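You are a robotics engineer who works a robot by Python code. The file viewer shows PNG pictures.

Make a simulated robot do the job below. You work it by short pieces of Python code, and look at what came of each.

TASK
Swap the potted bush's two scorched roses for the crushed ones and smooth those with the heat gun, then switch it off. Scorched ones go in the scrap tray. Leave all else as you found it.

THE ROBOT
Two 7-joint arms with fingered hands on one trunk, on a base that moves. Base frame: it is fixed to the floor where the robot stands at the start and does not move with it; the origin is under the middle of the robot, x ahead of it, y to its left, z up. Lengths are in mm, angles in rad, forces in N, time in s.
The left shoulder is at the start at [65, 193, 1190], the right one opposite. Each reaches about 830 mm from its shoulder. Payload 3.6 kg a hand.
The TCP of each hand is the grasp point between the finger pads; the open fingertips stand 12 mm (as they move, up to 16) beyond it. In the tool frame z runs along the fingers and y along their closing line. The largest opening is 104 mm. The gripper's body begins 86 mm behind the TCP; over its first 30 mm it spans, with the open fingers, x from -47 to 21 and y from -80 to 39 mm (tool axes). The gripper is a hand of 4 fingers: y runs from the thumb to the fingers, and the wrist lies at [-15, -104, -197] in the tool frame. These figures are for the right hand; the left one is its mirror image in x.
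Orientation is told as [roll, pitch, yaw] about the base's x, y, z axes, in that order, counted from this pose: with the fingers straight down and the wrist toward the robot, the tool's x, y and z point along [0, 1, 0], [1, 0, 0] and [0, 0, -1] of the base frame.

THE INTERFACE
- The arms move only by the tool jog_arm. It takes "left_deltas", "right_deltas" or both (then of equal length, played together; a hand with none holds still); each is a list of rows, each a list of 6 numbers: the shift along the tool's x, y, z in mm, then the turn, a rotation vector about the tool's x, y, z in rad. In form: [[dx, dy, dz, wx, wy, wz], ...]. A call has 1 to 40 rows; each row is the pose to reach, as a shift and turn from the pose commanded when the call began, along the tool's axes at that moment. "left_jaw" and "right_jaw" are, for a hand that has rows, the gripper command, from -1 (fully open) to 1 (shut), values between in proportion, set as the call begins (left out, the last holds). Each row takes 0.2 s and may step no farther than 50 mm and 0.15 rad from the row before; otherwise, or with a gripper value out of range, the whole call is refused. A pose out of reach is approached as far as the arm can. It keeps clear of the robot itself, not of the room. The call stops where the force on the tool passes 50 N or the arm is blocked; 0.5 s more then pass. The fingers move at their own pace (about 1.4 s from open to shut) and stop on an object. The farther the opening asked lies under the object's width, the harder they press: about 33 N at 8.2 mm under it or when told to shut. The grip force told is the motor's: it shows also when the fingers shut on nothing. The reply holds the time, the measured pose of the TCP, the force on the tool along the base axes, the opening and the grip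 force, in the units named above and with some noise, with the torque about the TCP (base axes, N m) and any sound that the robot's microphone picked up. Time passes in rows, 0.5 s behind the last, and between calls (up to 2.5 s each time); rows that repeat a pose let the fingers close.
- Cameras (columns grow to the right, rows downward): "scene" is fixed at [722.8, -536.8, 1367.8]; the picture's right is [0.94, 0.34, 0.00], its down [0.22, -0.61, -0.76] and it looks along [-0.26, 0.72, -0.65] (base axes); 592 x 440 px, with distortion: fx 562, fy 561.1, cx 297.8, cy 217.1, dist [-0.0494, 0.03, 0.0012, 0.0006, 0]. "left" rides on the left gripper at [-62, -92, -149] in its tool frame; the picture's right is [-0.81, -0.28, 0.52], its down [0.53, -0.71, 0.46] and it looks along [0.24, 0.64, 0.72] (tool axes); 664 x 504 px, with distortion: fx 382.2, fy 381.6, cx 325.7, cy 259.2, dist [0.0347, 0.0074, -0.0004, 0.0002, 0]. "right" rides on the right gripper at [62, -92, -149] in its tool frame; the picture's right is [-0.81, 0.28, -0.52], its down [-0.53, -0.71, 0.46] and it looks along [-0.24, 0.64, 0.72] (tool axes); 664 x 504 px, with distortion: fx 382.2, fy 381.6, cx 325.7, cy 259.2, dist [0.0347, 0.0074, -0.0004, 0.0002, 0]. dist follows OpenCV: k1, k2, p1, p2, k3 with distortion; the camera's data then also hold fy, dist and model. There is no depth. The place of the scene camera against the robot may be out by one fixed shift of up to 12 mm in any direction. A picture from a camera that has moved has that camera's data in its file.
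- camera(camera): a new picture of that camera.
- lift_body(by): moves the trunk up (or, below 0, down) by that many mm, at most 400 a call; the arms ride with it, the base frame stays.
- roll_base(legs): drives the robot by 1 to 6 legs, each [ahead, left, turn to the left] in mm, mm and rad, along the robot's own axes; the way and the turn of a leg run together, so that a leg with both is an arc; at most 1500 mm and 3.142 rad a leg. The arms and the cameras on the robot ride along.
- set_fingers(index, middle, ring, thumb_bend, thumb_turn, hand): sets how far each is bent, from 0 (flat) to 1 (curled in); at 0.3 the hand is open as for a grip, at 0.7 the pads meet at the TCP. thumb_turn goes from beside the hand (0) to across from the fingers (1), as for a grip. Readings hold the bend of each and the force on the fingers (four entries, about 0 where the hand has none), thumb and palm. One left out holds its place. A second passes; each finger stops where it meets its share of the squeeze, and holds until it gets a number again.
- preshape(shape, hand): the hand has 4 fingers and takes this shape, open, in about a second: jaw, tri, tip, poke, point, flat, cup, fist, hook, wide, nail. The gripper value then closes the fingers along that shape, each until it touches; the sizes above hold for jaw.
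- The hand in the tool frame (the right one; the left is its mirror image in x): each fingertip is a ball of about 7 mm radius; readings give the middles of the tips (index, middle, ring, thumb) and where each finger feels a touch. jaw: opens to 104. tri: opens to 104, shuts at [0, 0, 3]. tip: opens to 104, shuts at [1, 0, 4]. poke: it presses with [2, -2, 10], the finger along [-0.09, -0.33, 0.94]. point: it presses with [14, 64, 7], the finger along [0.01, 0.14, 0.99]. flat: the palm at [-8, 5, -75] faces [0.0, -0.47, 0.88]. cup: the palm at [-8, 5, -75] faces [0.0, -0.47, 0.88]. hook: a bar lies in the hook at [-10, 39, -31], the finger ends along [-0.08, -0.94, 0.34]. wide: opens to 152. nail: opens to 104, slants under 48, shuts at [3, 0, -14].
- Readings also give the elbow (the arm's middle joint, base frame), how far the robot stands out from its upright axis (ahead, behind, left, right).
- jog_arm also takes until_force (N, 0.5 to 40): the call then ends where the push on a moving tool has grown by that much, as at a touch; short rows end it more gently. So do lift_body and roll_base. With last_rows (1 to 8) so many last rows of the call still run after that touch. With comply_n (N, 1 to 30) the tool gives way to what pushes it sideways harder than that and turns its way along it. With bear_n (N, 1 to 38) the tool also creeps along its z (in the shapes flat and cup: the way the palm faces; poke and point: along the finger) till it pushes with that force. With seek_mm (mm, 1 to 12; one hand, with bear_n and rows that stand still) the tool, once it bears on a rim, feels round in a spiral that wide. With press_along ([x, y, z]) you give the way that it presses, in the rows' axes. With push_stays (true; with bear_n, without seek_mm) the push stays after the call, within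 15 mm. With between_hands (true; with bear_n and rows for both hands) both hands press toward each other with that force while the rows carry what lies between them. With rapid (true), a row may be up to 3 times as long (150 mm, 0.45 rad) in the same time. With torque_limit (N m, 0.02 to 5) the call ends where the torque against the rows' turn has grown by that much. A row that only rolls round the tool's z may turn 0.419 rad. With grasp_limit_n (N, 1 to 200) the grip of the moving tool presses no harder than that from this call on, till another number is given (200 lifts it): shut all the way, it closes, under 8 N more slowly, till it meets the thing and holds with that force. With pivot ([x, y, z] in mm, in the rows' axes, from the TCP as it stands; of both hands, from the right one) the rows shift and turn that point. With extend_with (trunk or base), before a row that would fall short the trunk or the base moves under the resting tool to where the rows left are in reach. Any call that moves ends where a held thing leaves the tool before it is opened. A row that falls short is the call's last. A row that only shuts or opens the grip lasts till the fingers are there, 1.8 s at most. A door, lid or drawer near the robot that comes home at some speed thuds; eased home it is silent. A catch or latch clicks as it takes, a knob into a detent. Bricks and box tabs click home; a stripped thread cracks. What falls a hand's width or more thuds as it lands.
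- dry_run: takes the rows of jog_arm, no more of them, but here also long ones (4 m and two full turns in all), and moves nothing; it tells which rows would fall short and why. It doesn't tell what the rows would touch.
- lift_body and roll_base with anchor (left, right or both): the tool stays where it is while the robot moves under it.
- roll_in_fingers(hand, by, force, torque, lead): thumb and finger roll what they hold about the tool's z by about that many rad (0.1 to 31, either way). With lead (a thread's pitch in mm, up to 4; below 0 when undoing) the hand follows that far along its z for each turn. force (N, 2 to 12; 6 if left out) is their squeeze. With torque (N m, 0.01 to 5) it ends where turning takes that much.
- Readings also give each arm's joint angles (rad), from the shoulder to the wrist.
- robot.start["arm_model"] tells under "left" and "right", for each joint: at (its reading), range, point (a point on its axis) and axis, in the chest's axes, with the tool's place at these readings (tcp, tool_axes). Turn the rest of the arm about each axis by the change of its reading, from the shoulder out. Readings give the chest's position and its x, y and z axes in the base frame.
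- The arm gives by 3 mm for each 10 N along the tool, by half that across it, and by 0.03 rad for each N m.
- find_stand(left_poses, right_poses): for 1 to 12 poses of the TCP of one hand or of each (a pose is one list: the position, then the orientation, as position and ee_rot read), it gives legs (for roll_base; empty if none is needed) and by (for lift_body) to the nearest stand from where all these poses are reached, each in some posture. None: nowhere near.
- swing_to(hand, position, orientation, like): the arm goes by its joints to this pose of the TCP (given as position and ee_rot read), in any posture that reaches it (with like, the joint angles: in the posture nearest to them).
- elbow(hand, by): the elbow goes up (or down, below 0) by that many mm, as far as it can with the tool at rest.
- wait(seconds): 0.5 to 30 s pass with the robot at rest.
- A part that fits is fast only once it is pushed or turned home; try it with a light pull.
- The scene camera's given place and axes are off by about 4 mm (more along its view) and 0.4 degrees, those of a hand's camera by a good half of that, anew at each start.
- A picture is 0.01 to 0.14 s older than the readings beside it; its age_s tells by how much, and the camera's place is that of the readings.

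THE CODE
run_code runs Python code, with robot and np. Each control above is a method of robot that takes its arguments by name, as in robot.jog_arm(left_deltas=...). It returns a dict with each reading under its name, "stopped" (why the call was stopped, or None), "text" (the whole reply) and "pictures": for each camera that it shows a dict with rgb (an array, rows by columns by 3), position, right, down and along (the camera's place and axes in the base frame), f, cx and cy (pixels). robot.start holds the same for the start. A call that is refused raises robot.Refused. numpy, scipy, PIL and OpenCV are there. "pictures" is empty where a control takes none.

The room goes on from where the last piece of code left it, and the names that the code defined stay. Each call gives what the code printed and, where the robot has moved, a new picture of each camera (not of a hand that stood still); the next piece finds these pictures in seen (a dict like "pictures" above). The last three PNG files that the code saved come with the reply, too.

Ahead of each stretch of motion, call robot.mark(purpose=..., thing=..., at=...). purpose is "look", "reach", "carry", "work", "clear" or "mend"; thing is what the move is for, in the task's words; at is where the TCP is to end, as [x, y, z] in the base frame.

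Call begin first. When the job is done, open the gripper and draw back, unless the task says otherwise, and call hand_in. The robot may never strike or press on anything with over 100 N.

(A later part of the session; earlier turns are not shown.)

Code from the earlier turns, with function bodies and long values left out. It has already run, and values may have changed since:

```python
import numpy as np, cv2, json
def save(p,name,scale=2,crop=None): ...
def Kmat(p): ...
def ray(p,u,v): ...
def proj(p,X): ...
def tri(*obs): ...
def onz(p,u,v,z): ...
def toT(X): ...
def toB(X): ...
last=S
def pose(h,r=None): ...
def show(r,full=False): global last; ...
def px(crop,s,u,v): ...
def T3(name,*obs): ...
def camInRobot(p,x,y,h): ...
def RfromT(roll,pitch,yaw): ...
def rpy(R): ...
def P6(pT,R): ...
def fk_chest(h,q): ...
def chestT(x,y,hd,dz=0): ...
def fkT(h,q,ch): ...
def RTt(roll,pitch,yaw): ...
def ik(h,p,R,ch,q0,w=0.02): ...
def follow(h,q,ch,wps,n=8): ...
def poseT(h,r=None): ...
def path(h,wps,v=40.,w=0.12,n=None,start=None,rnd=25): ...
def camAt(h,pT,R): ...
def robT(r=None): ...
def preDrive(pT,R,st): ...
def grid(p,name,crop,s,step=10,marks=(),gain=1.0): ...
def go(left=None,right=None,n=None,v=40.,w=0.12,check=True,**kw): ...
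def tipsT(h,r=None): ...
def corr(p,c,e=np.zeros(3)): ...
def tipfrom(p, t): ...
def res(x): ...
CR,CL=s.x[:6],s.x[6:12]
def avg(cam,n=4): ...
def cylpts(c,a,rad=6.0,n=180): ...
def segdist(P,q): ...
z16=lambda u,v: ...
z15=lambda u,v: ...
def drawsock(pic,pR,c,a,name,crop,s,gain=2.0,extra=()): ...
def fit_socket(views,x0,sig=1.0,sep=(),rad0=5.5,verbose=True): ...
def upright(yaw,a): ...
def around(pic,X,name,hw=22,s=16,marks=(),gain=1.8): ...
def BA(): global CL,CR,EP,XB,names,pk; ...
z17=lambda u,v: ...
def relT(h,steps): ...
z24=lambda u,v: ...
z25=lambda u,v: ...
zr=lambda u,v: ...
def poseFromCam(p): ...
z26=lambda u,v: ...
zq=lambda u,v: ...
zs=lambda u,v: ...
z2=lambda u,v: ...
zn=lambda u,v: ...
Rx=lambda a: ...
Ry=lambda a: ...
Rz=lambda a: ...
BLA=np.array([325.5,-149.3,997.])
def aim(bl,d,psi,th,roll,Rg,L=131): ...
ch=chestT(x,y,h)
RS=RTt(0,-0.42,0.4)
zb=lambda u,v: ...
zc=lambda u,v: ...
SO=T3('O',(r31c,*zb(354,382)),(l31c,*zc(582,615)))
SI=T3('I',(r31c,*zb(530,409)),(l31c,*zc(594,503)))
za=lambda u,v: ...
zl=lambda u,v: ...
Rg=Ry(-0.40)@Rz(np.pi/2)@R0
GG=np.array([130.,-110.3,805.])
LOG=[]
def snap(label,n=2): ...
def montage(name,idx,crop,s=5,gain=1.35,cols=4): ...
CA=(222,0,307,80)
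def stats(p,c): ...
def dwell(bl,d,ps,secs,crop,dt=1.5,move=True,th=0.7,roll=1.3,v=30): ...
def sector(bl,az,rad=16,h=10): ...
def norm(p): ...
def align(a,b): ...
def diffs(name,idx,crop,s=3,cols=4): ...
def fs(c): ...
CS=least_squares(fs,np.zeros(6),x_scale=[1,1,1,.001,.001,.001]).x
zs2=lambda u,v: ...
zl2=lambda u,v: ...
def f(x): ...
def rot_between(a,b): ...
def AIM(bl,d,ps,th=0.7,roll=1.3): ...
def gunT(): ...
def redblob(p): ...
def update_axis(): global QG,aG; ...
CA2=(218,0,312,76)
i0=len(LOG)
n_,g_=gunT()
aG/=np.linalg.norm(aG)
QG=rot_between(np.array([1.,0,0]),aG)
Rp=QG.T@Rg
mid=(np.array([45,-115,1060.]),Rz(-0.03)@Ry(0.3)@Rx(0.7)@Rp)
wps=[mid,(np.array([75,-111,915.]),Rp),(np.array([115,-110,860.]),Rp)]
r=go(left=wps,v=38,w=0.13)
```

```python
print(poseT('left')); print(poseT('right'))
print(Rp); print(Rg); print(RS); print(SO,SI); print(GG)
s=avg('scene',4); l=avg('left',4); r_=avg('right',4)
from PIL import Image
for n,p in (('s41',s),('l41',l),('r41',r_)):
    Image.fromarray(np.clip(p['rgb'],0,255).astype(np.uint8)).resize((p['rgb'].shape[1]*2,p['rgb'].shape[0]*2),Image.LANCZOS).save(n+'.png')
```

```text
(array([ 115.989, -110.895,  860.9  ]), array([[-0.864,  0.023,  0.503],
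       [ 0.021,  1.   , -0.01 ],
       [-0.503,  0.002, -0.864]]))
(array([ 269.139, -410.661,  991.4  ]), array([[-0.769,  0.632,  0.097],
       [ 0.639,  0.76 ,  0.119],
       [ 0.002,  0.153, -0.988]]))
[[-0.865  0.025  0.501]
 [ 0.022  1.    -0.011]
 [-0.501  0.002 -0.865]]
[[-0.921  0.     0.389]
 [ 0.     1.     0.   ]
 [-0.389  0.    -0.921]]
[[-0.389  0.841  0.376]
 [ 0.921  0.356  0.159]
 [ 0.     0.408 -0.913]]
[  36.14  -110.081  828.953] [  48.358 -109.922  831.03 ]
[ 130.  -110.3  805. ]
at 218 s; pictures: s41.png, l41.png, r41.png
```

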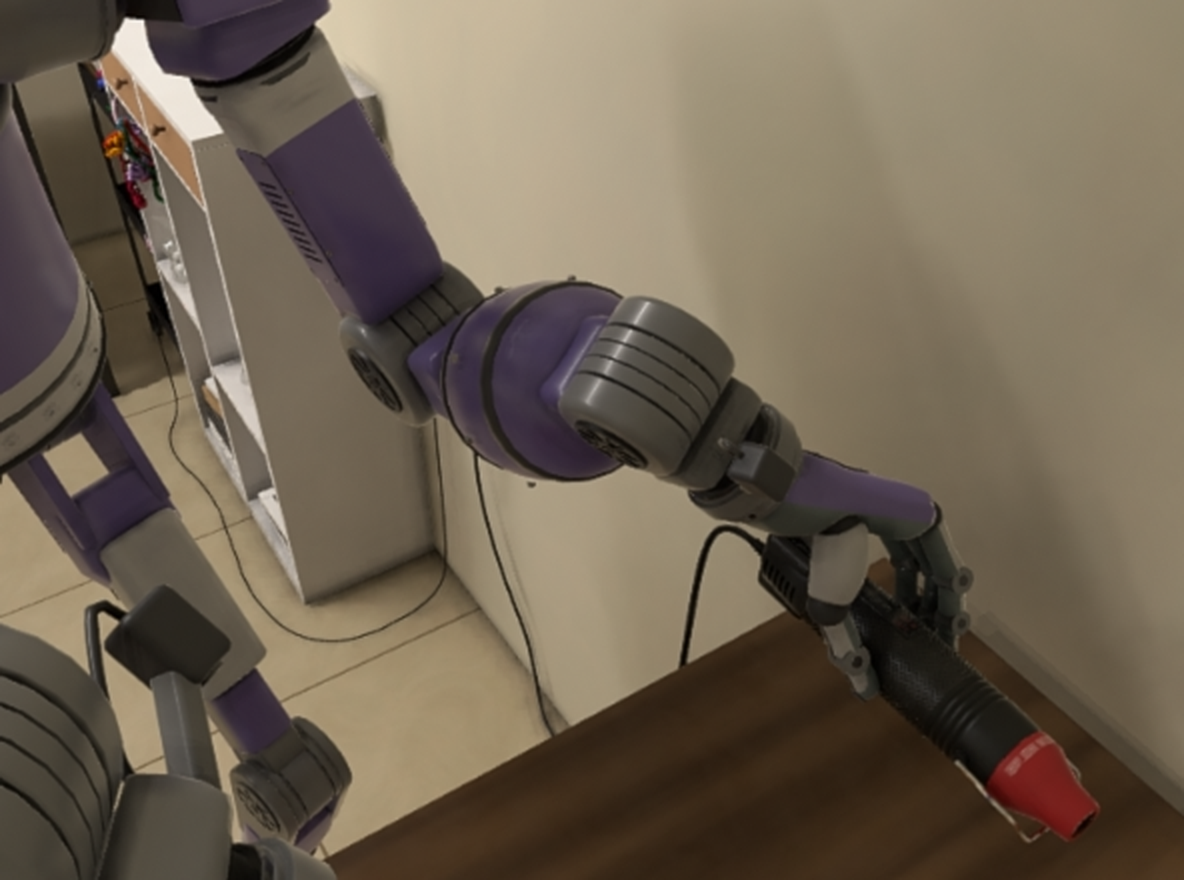

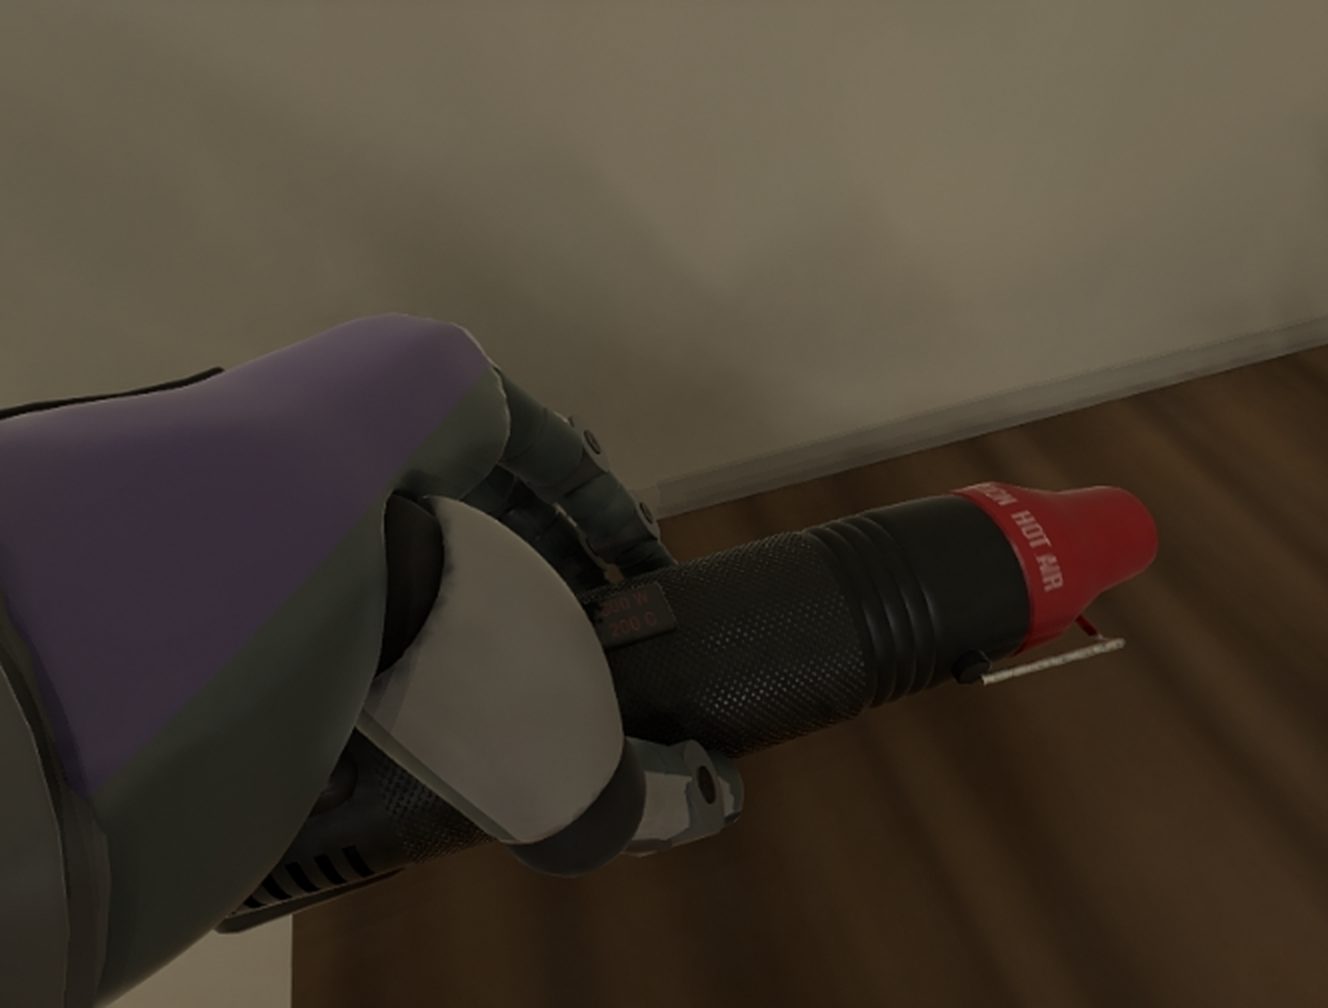

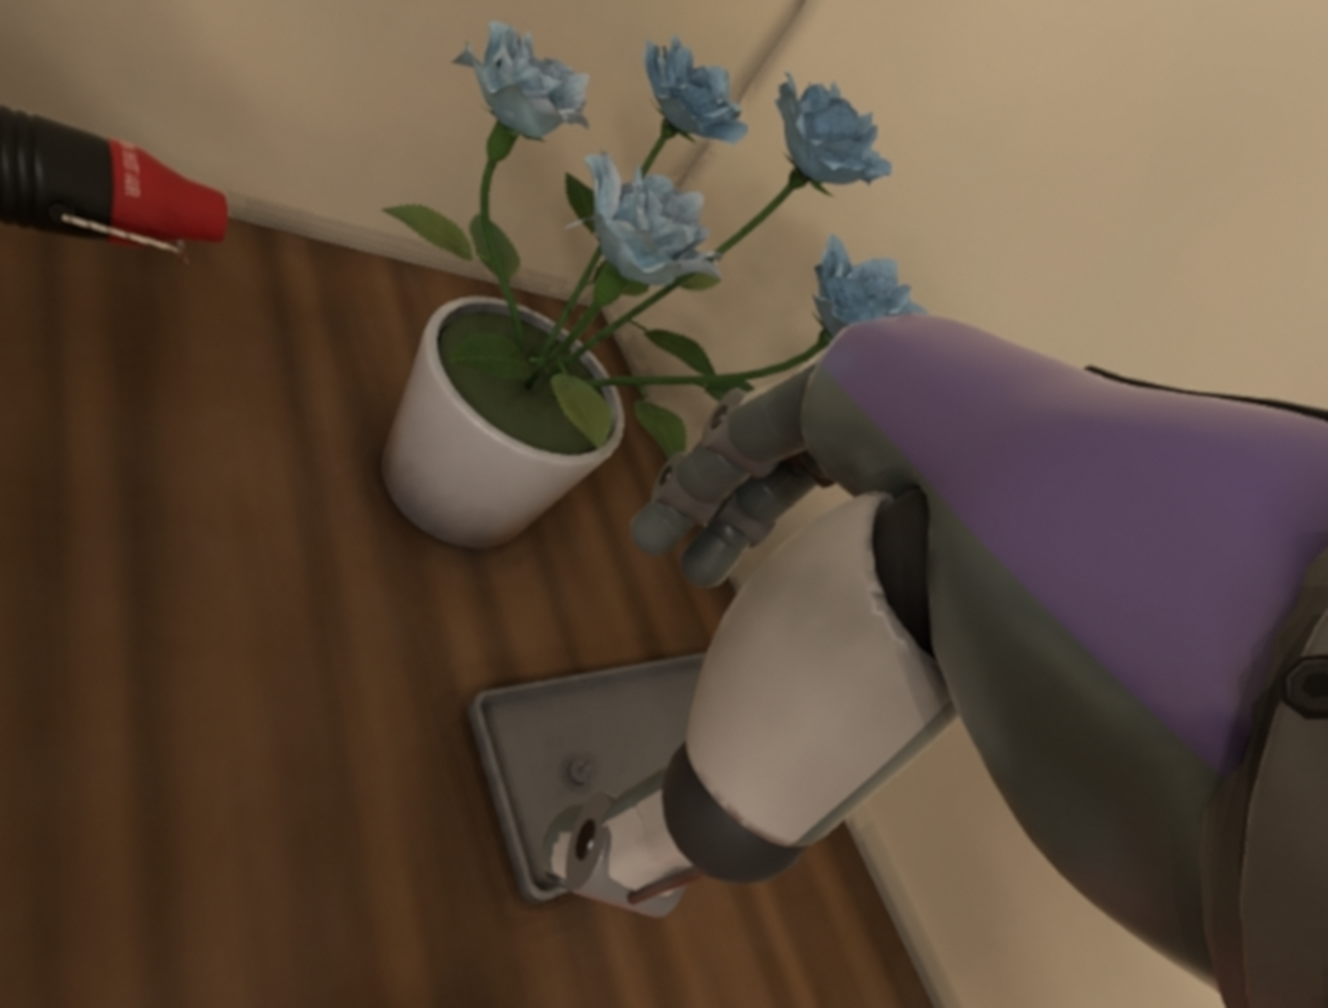

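```python
robot.mark(purpose='carry',thing='heat gun',at=list(toB([130,-110.3,804])))
r=go(left=[([128,-110.3,835],Rp),([130,-110.3,816],Rp)],right=[([156,-429,986],RTt(0,0,0.95))],v=22.)
if r is not None and not r['stopped']:
    r=robot.jog_arm(left_deltas=relT('left',[[0,0,-d] for d in (3,6,8,10,12,14,16)]),until_force=3.5); show(r)
    print(r['text'])
s=avg('scene',4); l=avg('left',4); r_=avg('right',4)
for n,p in (('s42',s),('l42',l),('r42',r_)):
    Image.fromarray(np.clip(p['rgb'],0,255).astype(np.uint8)).resize((p['rgb'].shape[1]*2,p['rgb'].shape[0]*2),Image.LANCZOS).save(n+'.png')
```

```text
t 220.0 stopped None
left T [ 130.8 -110.3  815.8] rot [-0.525  0.     1.544] F_T [-1.1 -1.1 -2.8] open 32.9 grip 33.6 elb [-261. -226.  895.]
right T [ 158.6 -428.6  988.9] rot [-0.004  0.003  0.952] F_T [ 0.1 -0.4 -0.3] open 67.0 grip 0.0 elb [  63. -806. 1188.]
t 222.2 stopped stopped in row 7 (left hand): the force on the tool changed by as much as was asked; the commanded pose now lies on the row's line, as far along as the tool got
left T [ 130.4 -109.7  802.8] rot [-0.525  0.     1.544] F_T [ 0.   0.6 -1.5] open 32.9 grip 32.5 elb [-261. -227.  896.]
right T [ 158.6 -428.6  988.7] rot [-0.003  0.003  0.952] F_T [-0.3  0.5  0.5] open 67.0 grip 0.1 elb [  61. -807. 1187.]
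time_s: 222.2
left_position: [768.9, -113.1, 802.8]
left_ee_rot: [-0.525, 0.0, 0.897]
left_force: [0.4, 0.5, -1.5]
left_moment: [-0.02, -0.07, 0.04]
left_opening: 32.9
left_grasp_force: 32.5
left_shape: jaw
left_bend: [0.56, 0.57, 0.58, 0.55, 1.0]
left_finger forces: [19.2, 8.1, 4.5, 0.1, 31.3, 0.1]
left_fingertips: [[-6.1, 25.8, 3.2], [11.5, 24.0, 4.0], [27.3, 23.7, -0.2], [0.0, -27.9, 2.3]]
left_touch: [[-5.1, 23.2, 4.5], [10.7, 20.0, 2.8], [25.8, 17.3, -0.9], [-0.4, -23.9, 2.2]]
left_joint angles: [0.634, 0.22, -0.182, 1.798, -0.37, -1.403, 1.637]
left_elbow: [385.7, 29.6, 895.7]
right_position: [599.2, -384.6, 988.7]
right_ee_rot: [-0.003, 0.003, 0.305]
right_force: [0.1, 0.6, 0.5]
right_moment: [0.02, 0.02, 0.02]
right_opening: 67.0
right_grasp_force: 0.1
right_shape: tri
right_bend: [0.44, 0.44, 0.95, 0.45, 0.99]
right_finger forces: [0.1, 0.1, 0.0, 0.0, 0.0, 0.0]
right_fingertips: [[8.5, 41.9, 4.1], [-7.6, 41.0, 3.7], [-25.5, -7.0, -55.8], [-0.3, -42.5, 2.6]]
right_joint angles: [2.014, 0.768, -1.562, 2.007, -1.957, 1.04, -2.489]
right_elbow: [293.1, -627.2, 1186.8]
left joints allow a turn about the tool's z of: [6.283, -3.316]
trunk travel left (down, up): [-422.0, 114.0]
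robot x, y, heading: [152.8, -149.5, -0.387]
stands out: [583.0, 260.0, 333.0, 450.0]
chest position: [196.1, -168.7, 1198.9]
chest axes: [[0.8312, -0.3355, -0.4433], [0.3742, 0.9273, 0.0], [0.4111, -0.1659, 0.8964]]
stops so far: 1
stopped in row 7 (left hand): the force on the tool changed by as much as was asked; the commanded pose now lies on the row's line, as far along as the tool got
at 222 s; pictures: scene, right, left, s42.png, l42.png, r42.png
```

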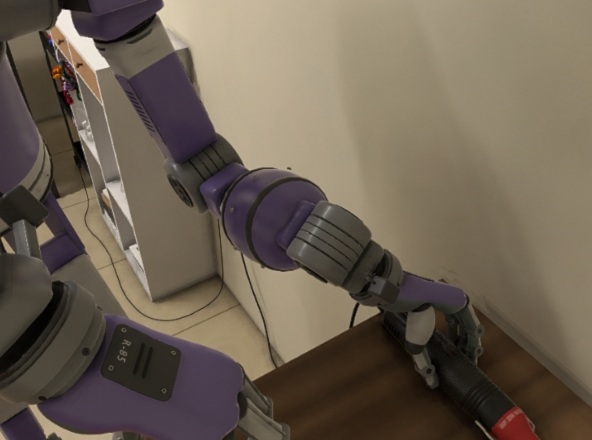

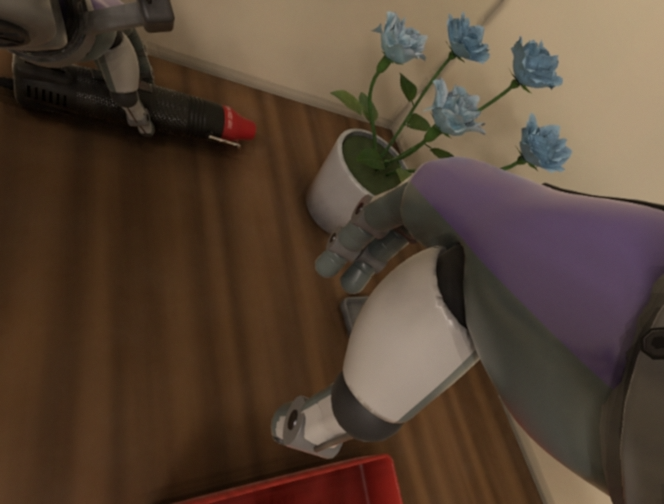

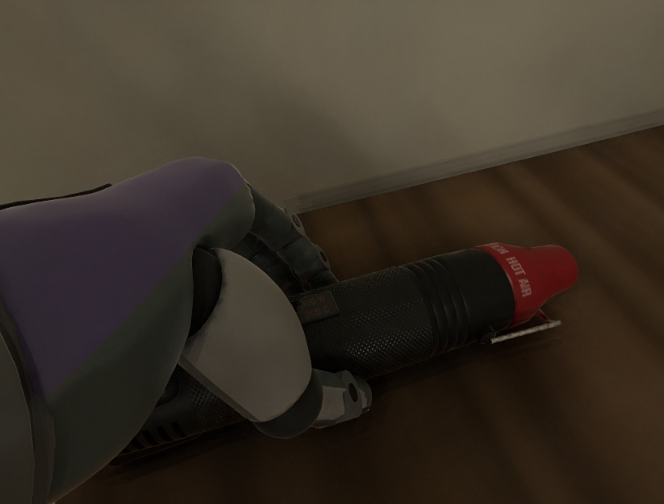

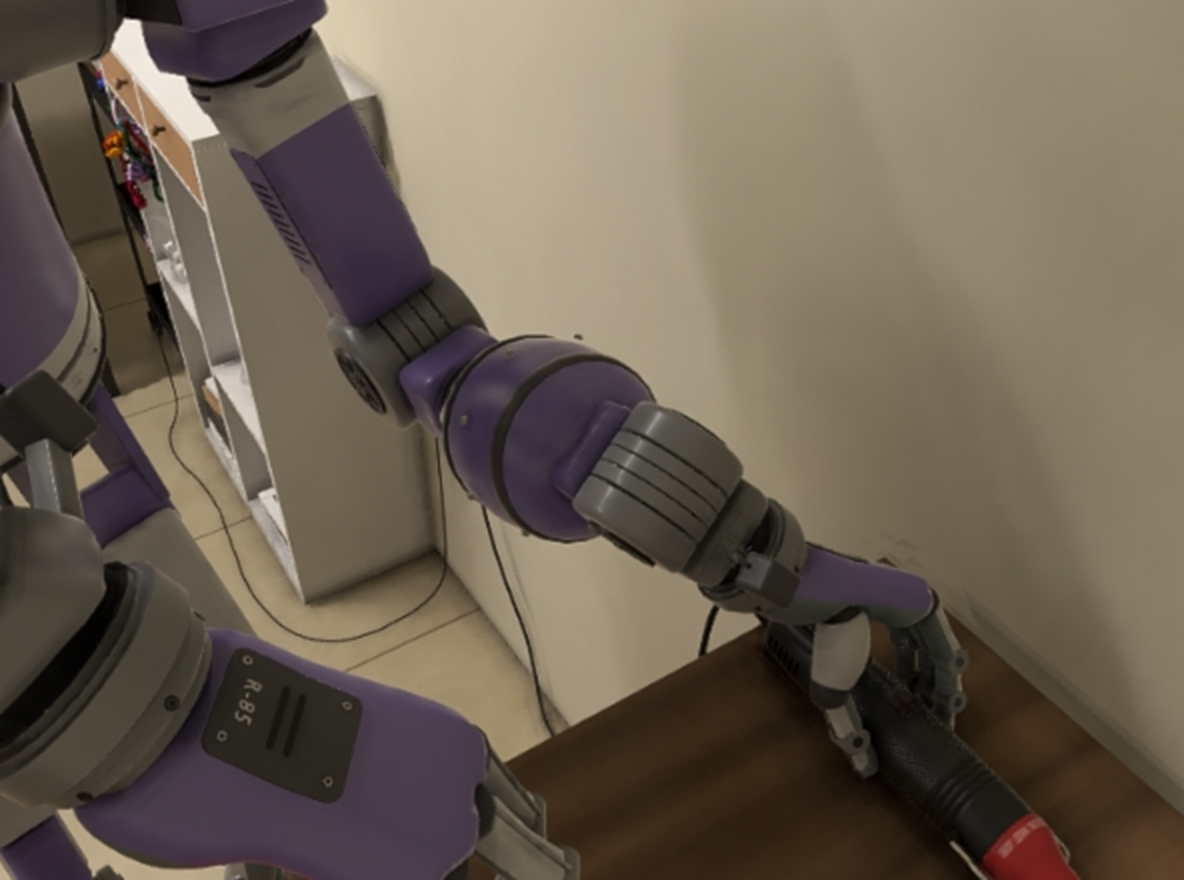

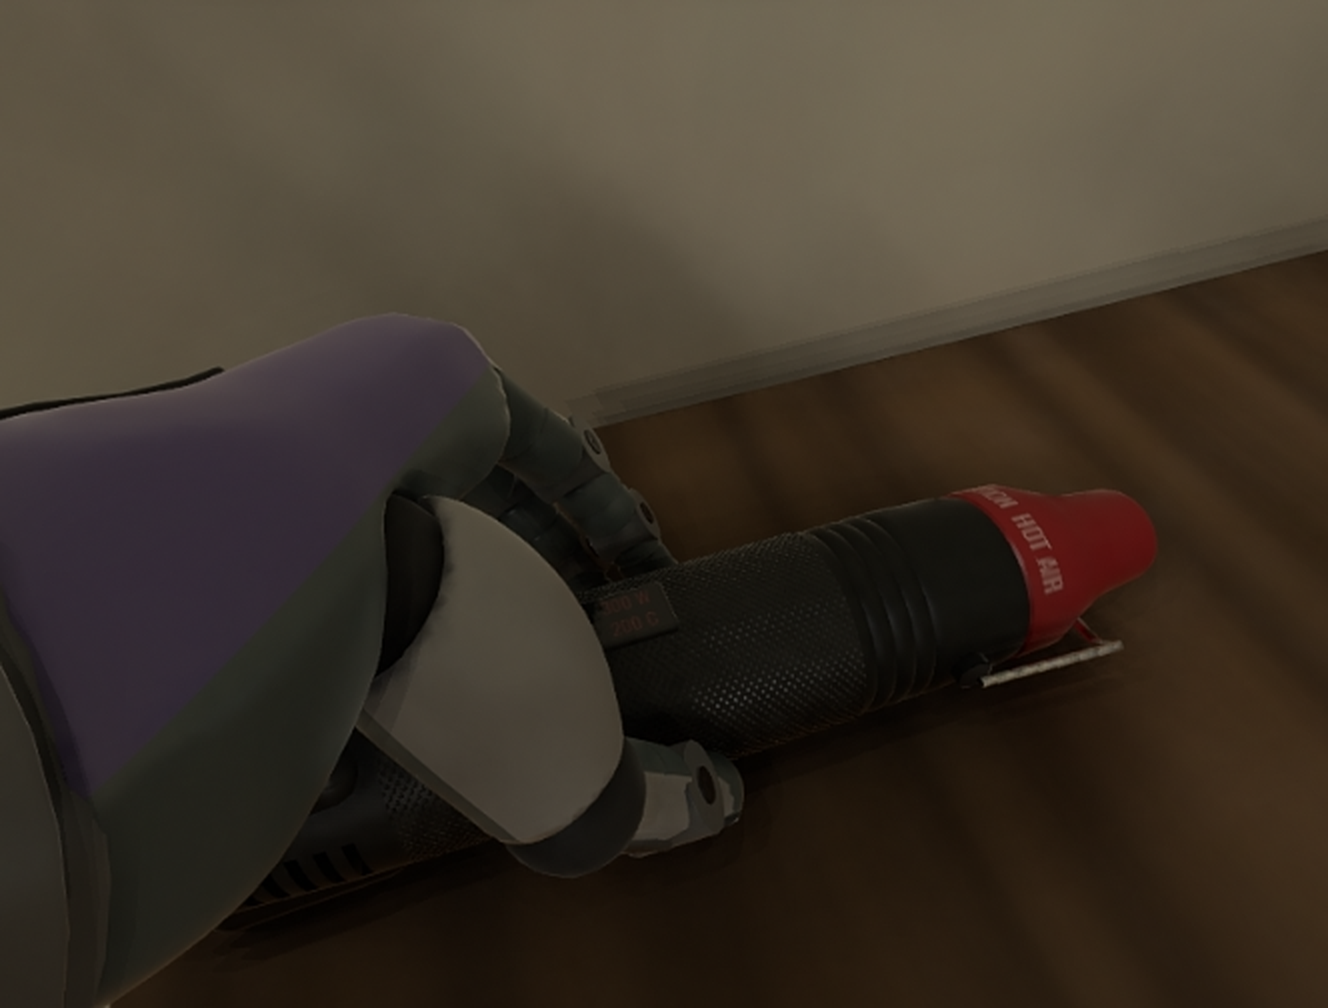

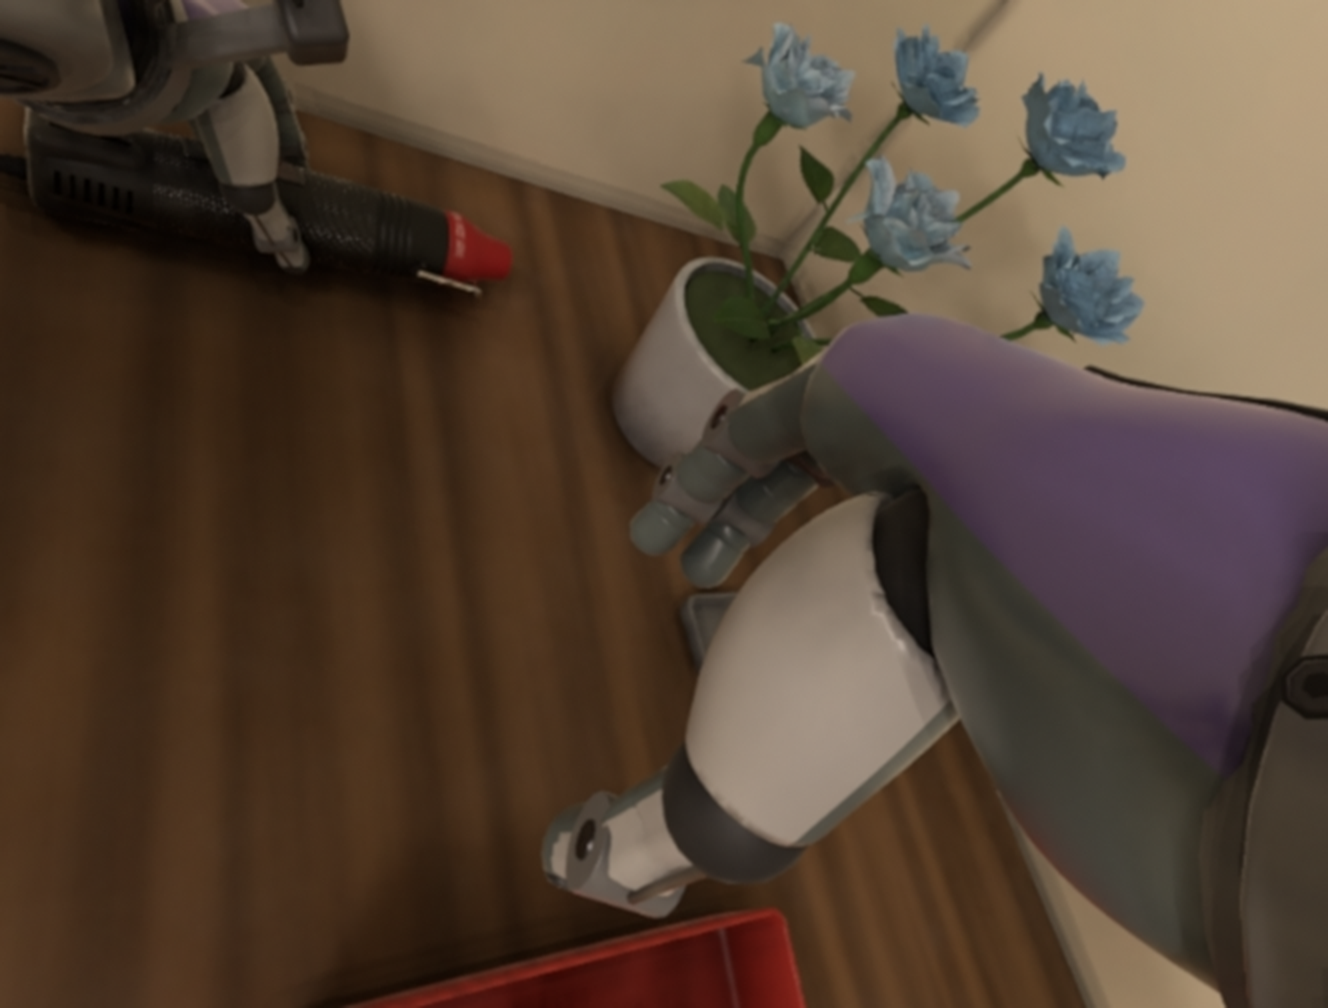

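```python
robot.mark(purpose='clear',thing='heat gun',at=list(toB([108,-110,875])))
r=robot.jog_arm(left_deltas=[[0,0,0,0,0,0]],left_jaw=-0.5); show(r)
print(r['left_finger forces'], r['left_fingertips'])
r=go(left=[([126,-110,835],Rp),([108,-110,875],RTt(-0.35,-0.1,1.3))],v=25.)
s=avg('scene',4); l=avg('left',4); r_=avg('right',4)
for n,p in (('s43',s),('l43',l),('r43',r_)):
    Image.fromarray(np.clip(p['rgb'],0,255).astype(np.uint8)).resize((p['rgb'].shape[1]*2,p['rgb'].shape[0]*2),Image.LANCZOS).save(n+'.png')
```

```text
t 223.8 stopped None
left T [ 131.9 -110.4  803.3] rot [-0.525  0.     1.544] F_T [-0.3  0.9  0.1] open 78.5 grip 0.0 elb [-263. -227.  896.]
right T [ 158.7 -428.7  988.8] rot [-0.003  0.003  0.952] F_T [-0.4  0.3  0.1] open 67.0 grip 0.1 elb [  61. -807. 1187.]
[0.0, 0.1, 0.1, 0.1, 0.1, 0.0] [[-5.4, 45.6, 3.5], [10.7, 45.8, 4.4], [28.1, 45.4, 1.3], [-0.1, -46.9, 2.8]]
t 225.5 stopped None
left T [ 107.2 -110.   875. ] rot [-0.346 -0.095  1.301] F_T [ 0.4  0.3 -0.8] open 77.8 grip 0.1 elb [-259. -186.  910.]
right T [ 158.7 -428.8  988.8] rot [-0.003  0.003  0.952] F_T [ 1.  -0.3 -1.1] open 67.0 grip 0.0 elb [  61. -807. 1187.]
at 225 s; pictures: scene, left, s43.png, l43.png, r43.png
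```

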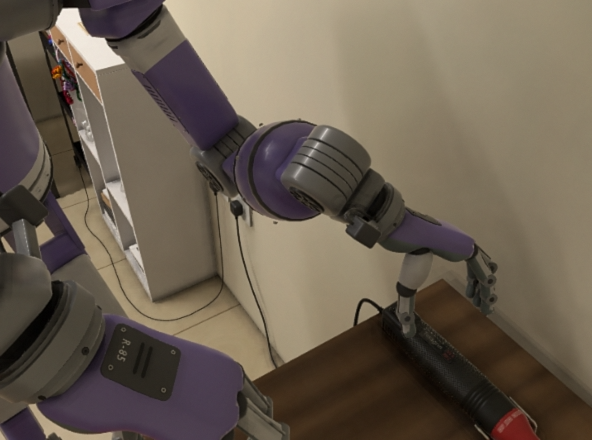

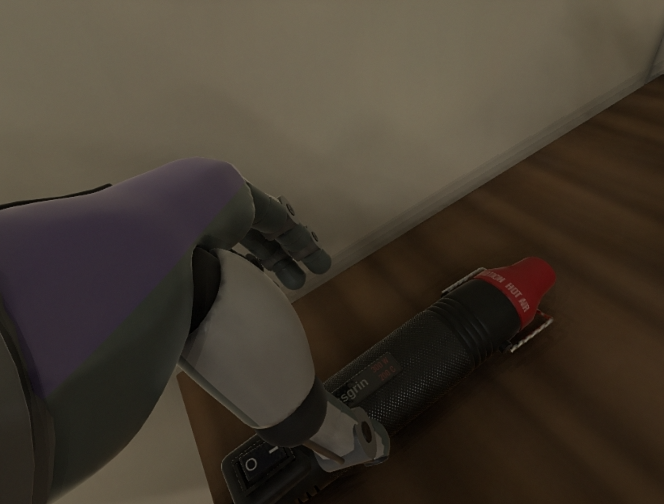

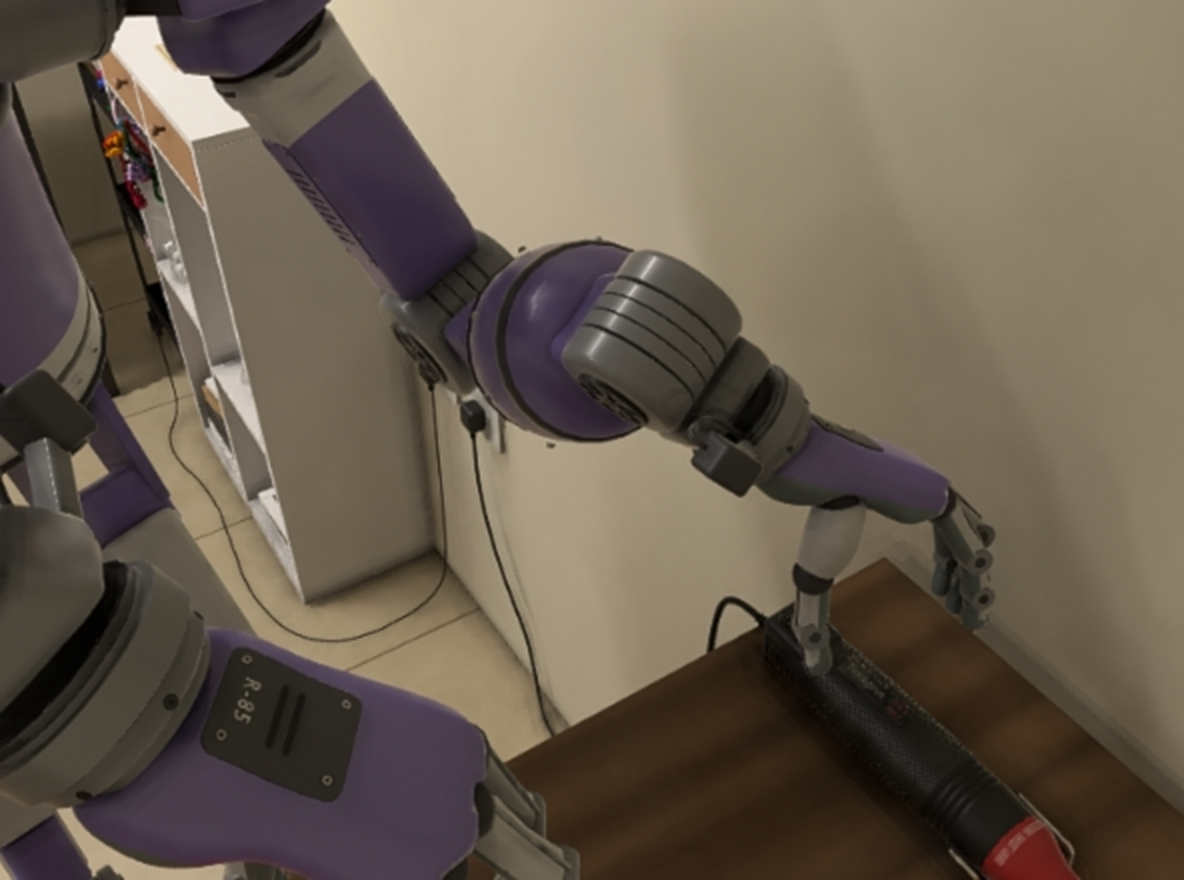

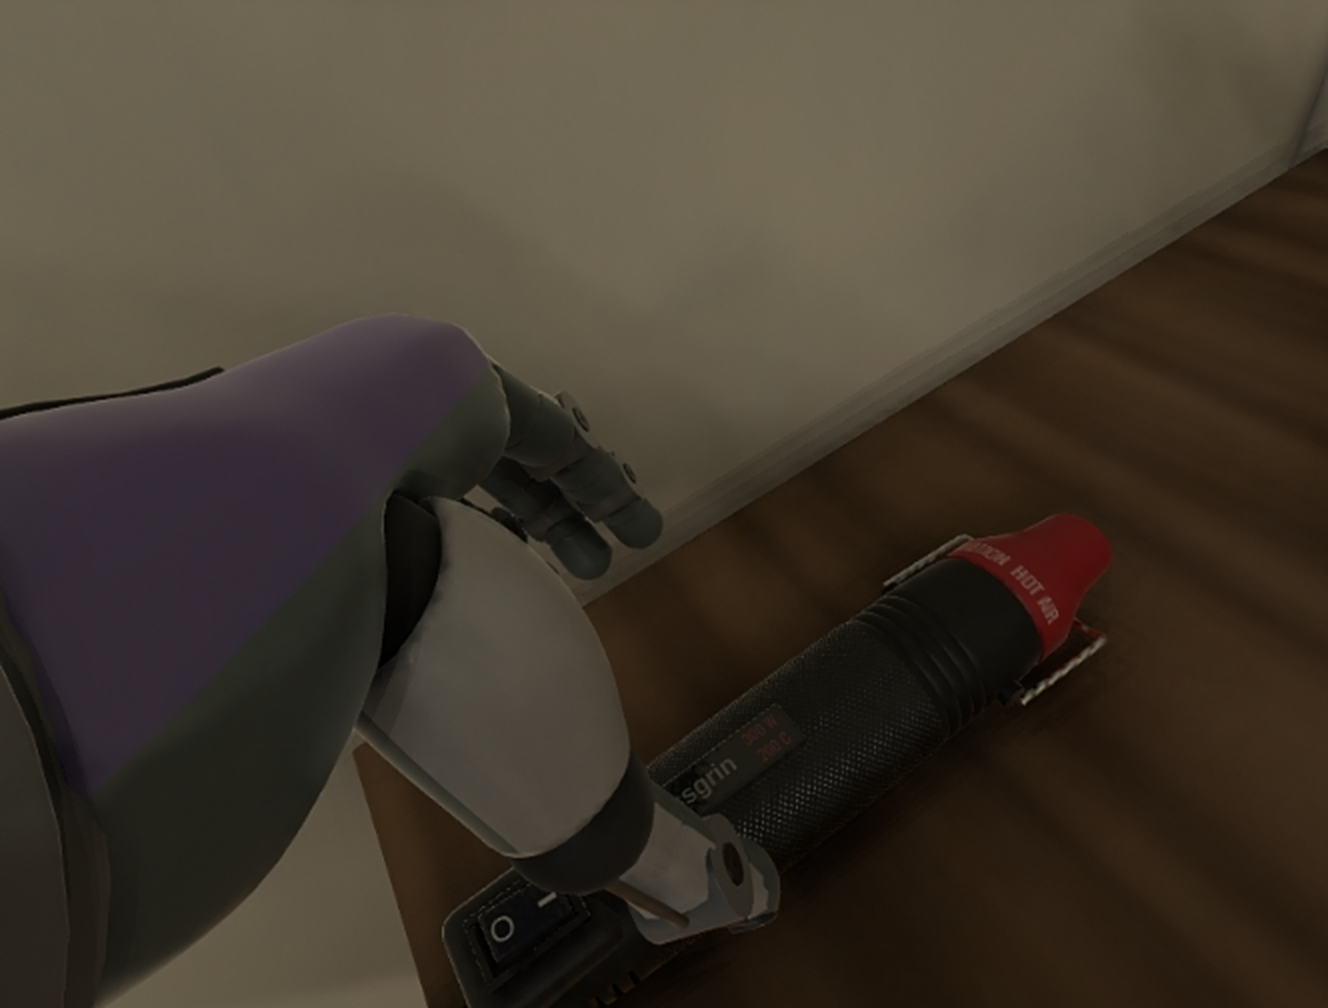

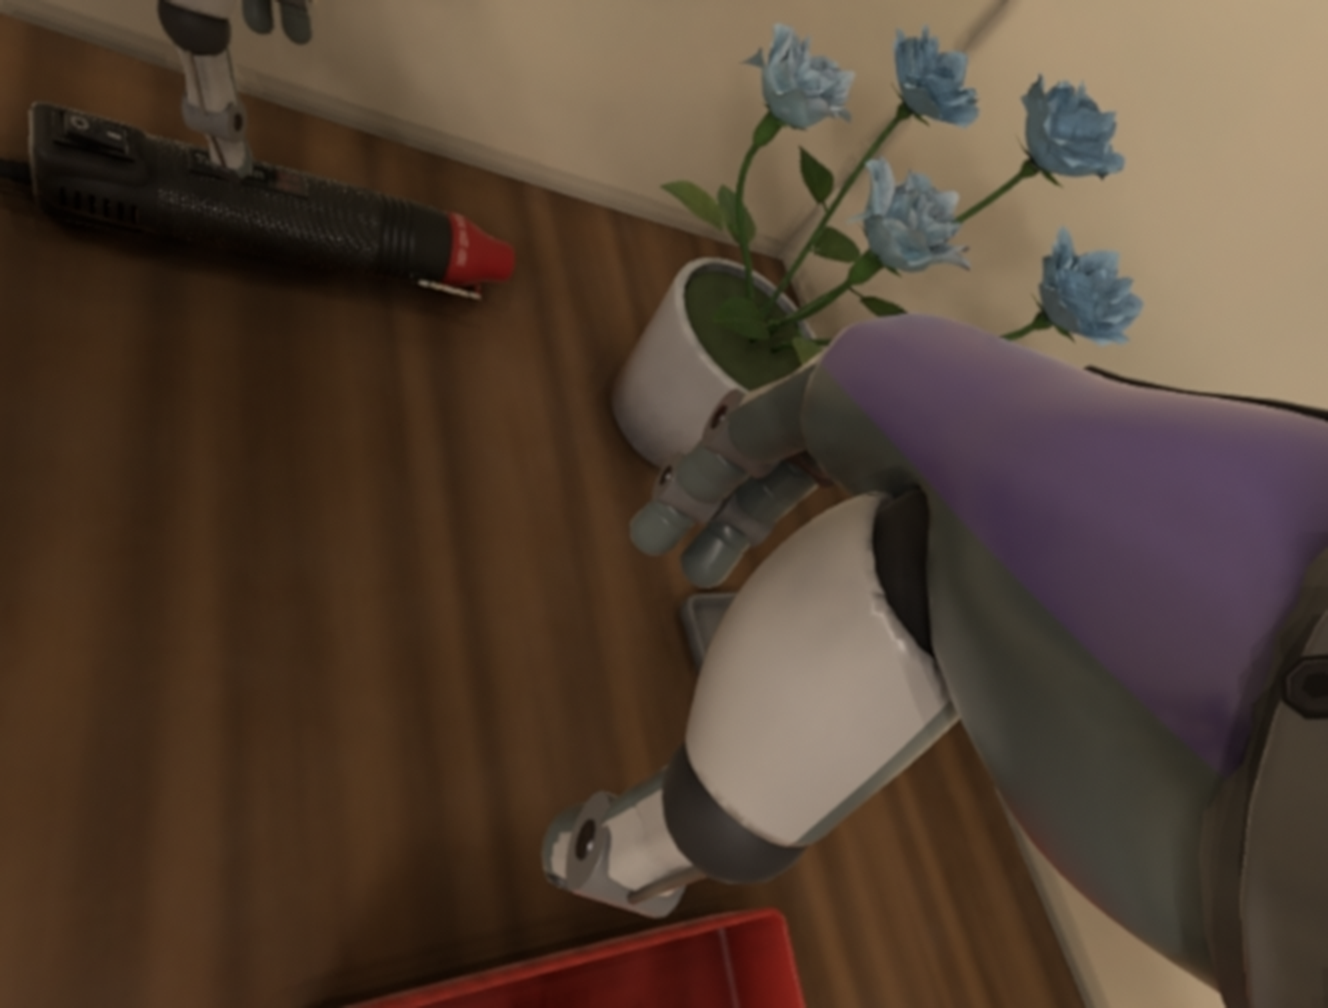

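```python
l43=corr(l,CL); r43=corr(r_,CR); s43=corr(s,CS)
cl=(215,425,315,504); cr=(10,40,90,100)
grid(l43,'a.png',cl,10,marks=[SO,SI],gain=2.0)
grid(r43,'b.png',cr,12,marks=[SO,SI],gain=1.8)
O=T3('O',(l43,*px((0,0),2,502,929)),(r43,*px((0,0),2,80,123)))
I=T3('I',(l43,*px((0,0),2,546,900)),(r43,*px((0,0),2,114,134)))
```

```text
O [  42.3 -116.6  829. ] [0.1, 0.1]
I [  54.4 -116.4  827.8] [0.2, 0.2]
at 225 s; pictures: a.png, b.png
```

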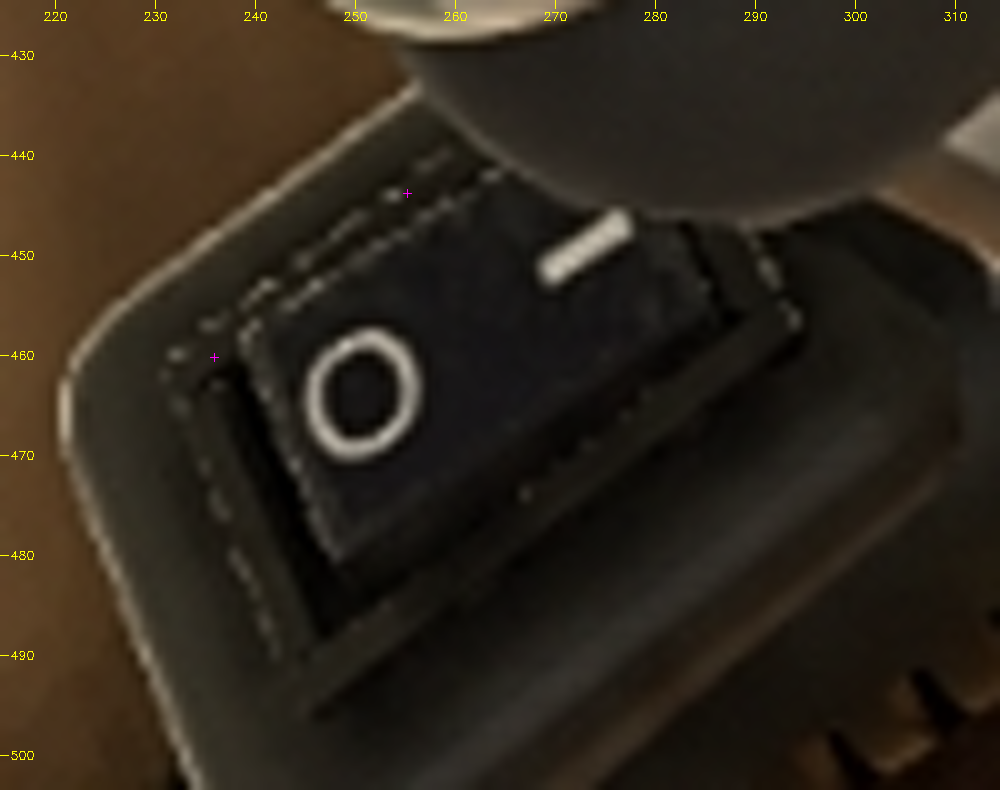

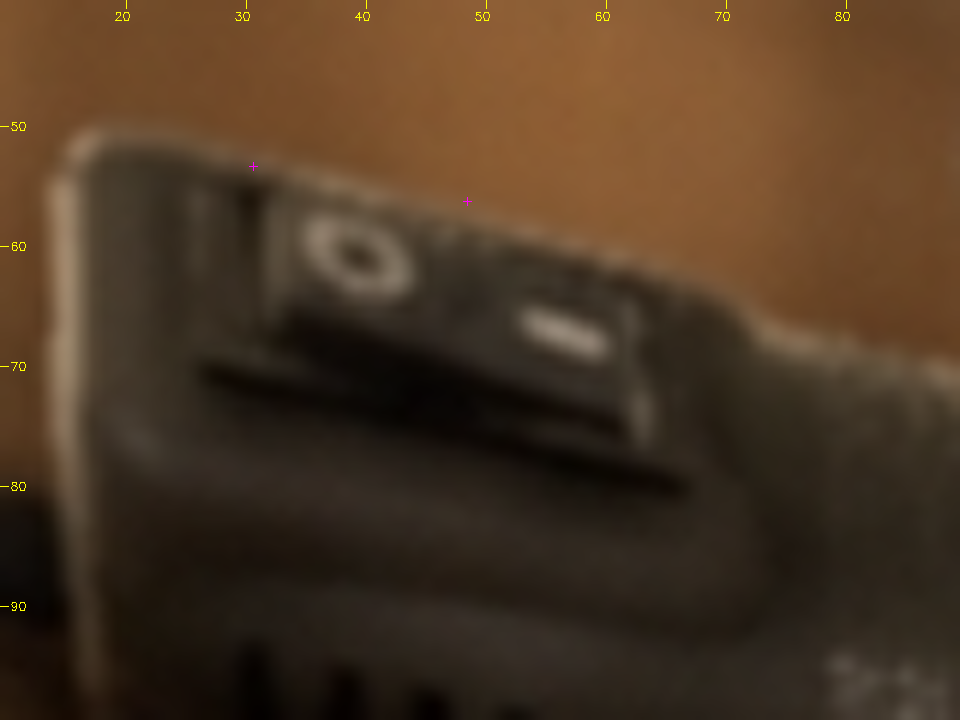

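```python
O=T3('O',(l43,250.7,463.8),(r43,39.2,61.0)); I=T3('I',(l43,273.0,449.2),(r43,56.6,67.3))
tipc=np.array([-2.5,0.1,2.8])
tgt=O+[-1.0,0,7+14]
P=tgt-RS@tipc
print(P)
robot.mark(purpose='reach',thing='heat gun switch',at=list(toB(P)))
r=robot.preshape(shape='poke',hand='left'); show(r)
r=go(left=[([62,-116,872],RTt(-0.1,-0.33,0.65)),(P,RS)],v=25.,w=0.12)
print(tipsT('left'))
s=avg('scene',4); l=avg('left',4); r_=avg('right',4)
l44=corr(l,CL); r44=corr(r_,CR)
tp=tipsT('left')[0]
grid(l44,'a.png',(280,280,440,440),6,marks=[O,I,tp],gain=2.0)
grid(r44,'b.png',(0,0,110,100),9,marks=[O,I,tp],gain=1.8)
```

```text
O [  42.  -116.1  828.5] [0.1, 0.1]
I [  54.3 -115.5  826.3] [0.3, 0.3]
[  38.93  -114.244  852.02 ]
t 227.1 stopped None
left T [ 106.8 -109.8  875. ] rot [-0.349 -0.098  1.302] F_T [-0.2 -0.4  0.2] open 0.1 grip 0.0 elb [-259. -182.  909.]
right T [ 158.7 -428.7  988.9] rot [-0.003  0.003  0.952] F_T [-0.9 -0.2  0. ] open 67.0 grip 0.1 elb [  61. -807. 1187.]
t 229.4 stopped None
left T [  39.1 -114.2  850.7] rot [ 0.002 -0.417  0.394] F_T [ 0.5  0.7 -0.4] open 0.1 grip 0.0 elb [-409.  -95.  978.]
right T [ 158.7 -428.7  988.9] rot [-0.003  0.003  0.952] F_T [-0.5  0.5  0. ] open 67.0 grip 0.2 elb [  61. -807. 1187.]
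[array([  40.966, -115.502,  847.324]), array([  14.79 , -114.365,  892.506]), array([   3.4  , -102.113,  897.73 ]), array([  23.733, -126.66 ,  886.494])]
at 229 s; pictures: scene, left, a.png, b.png
```

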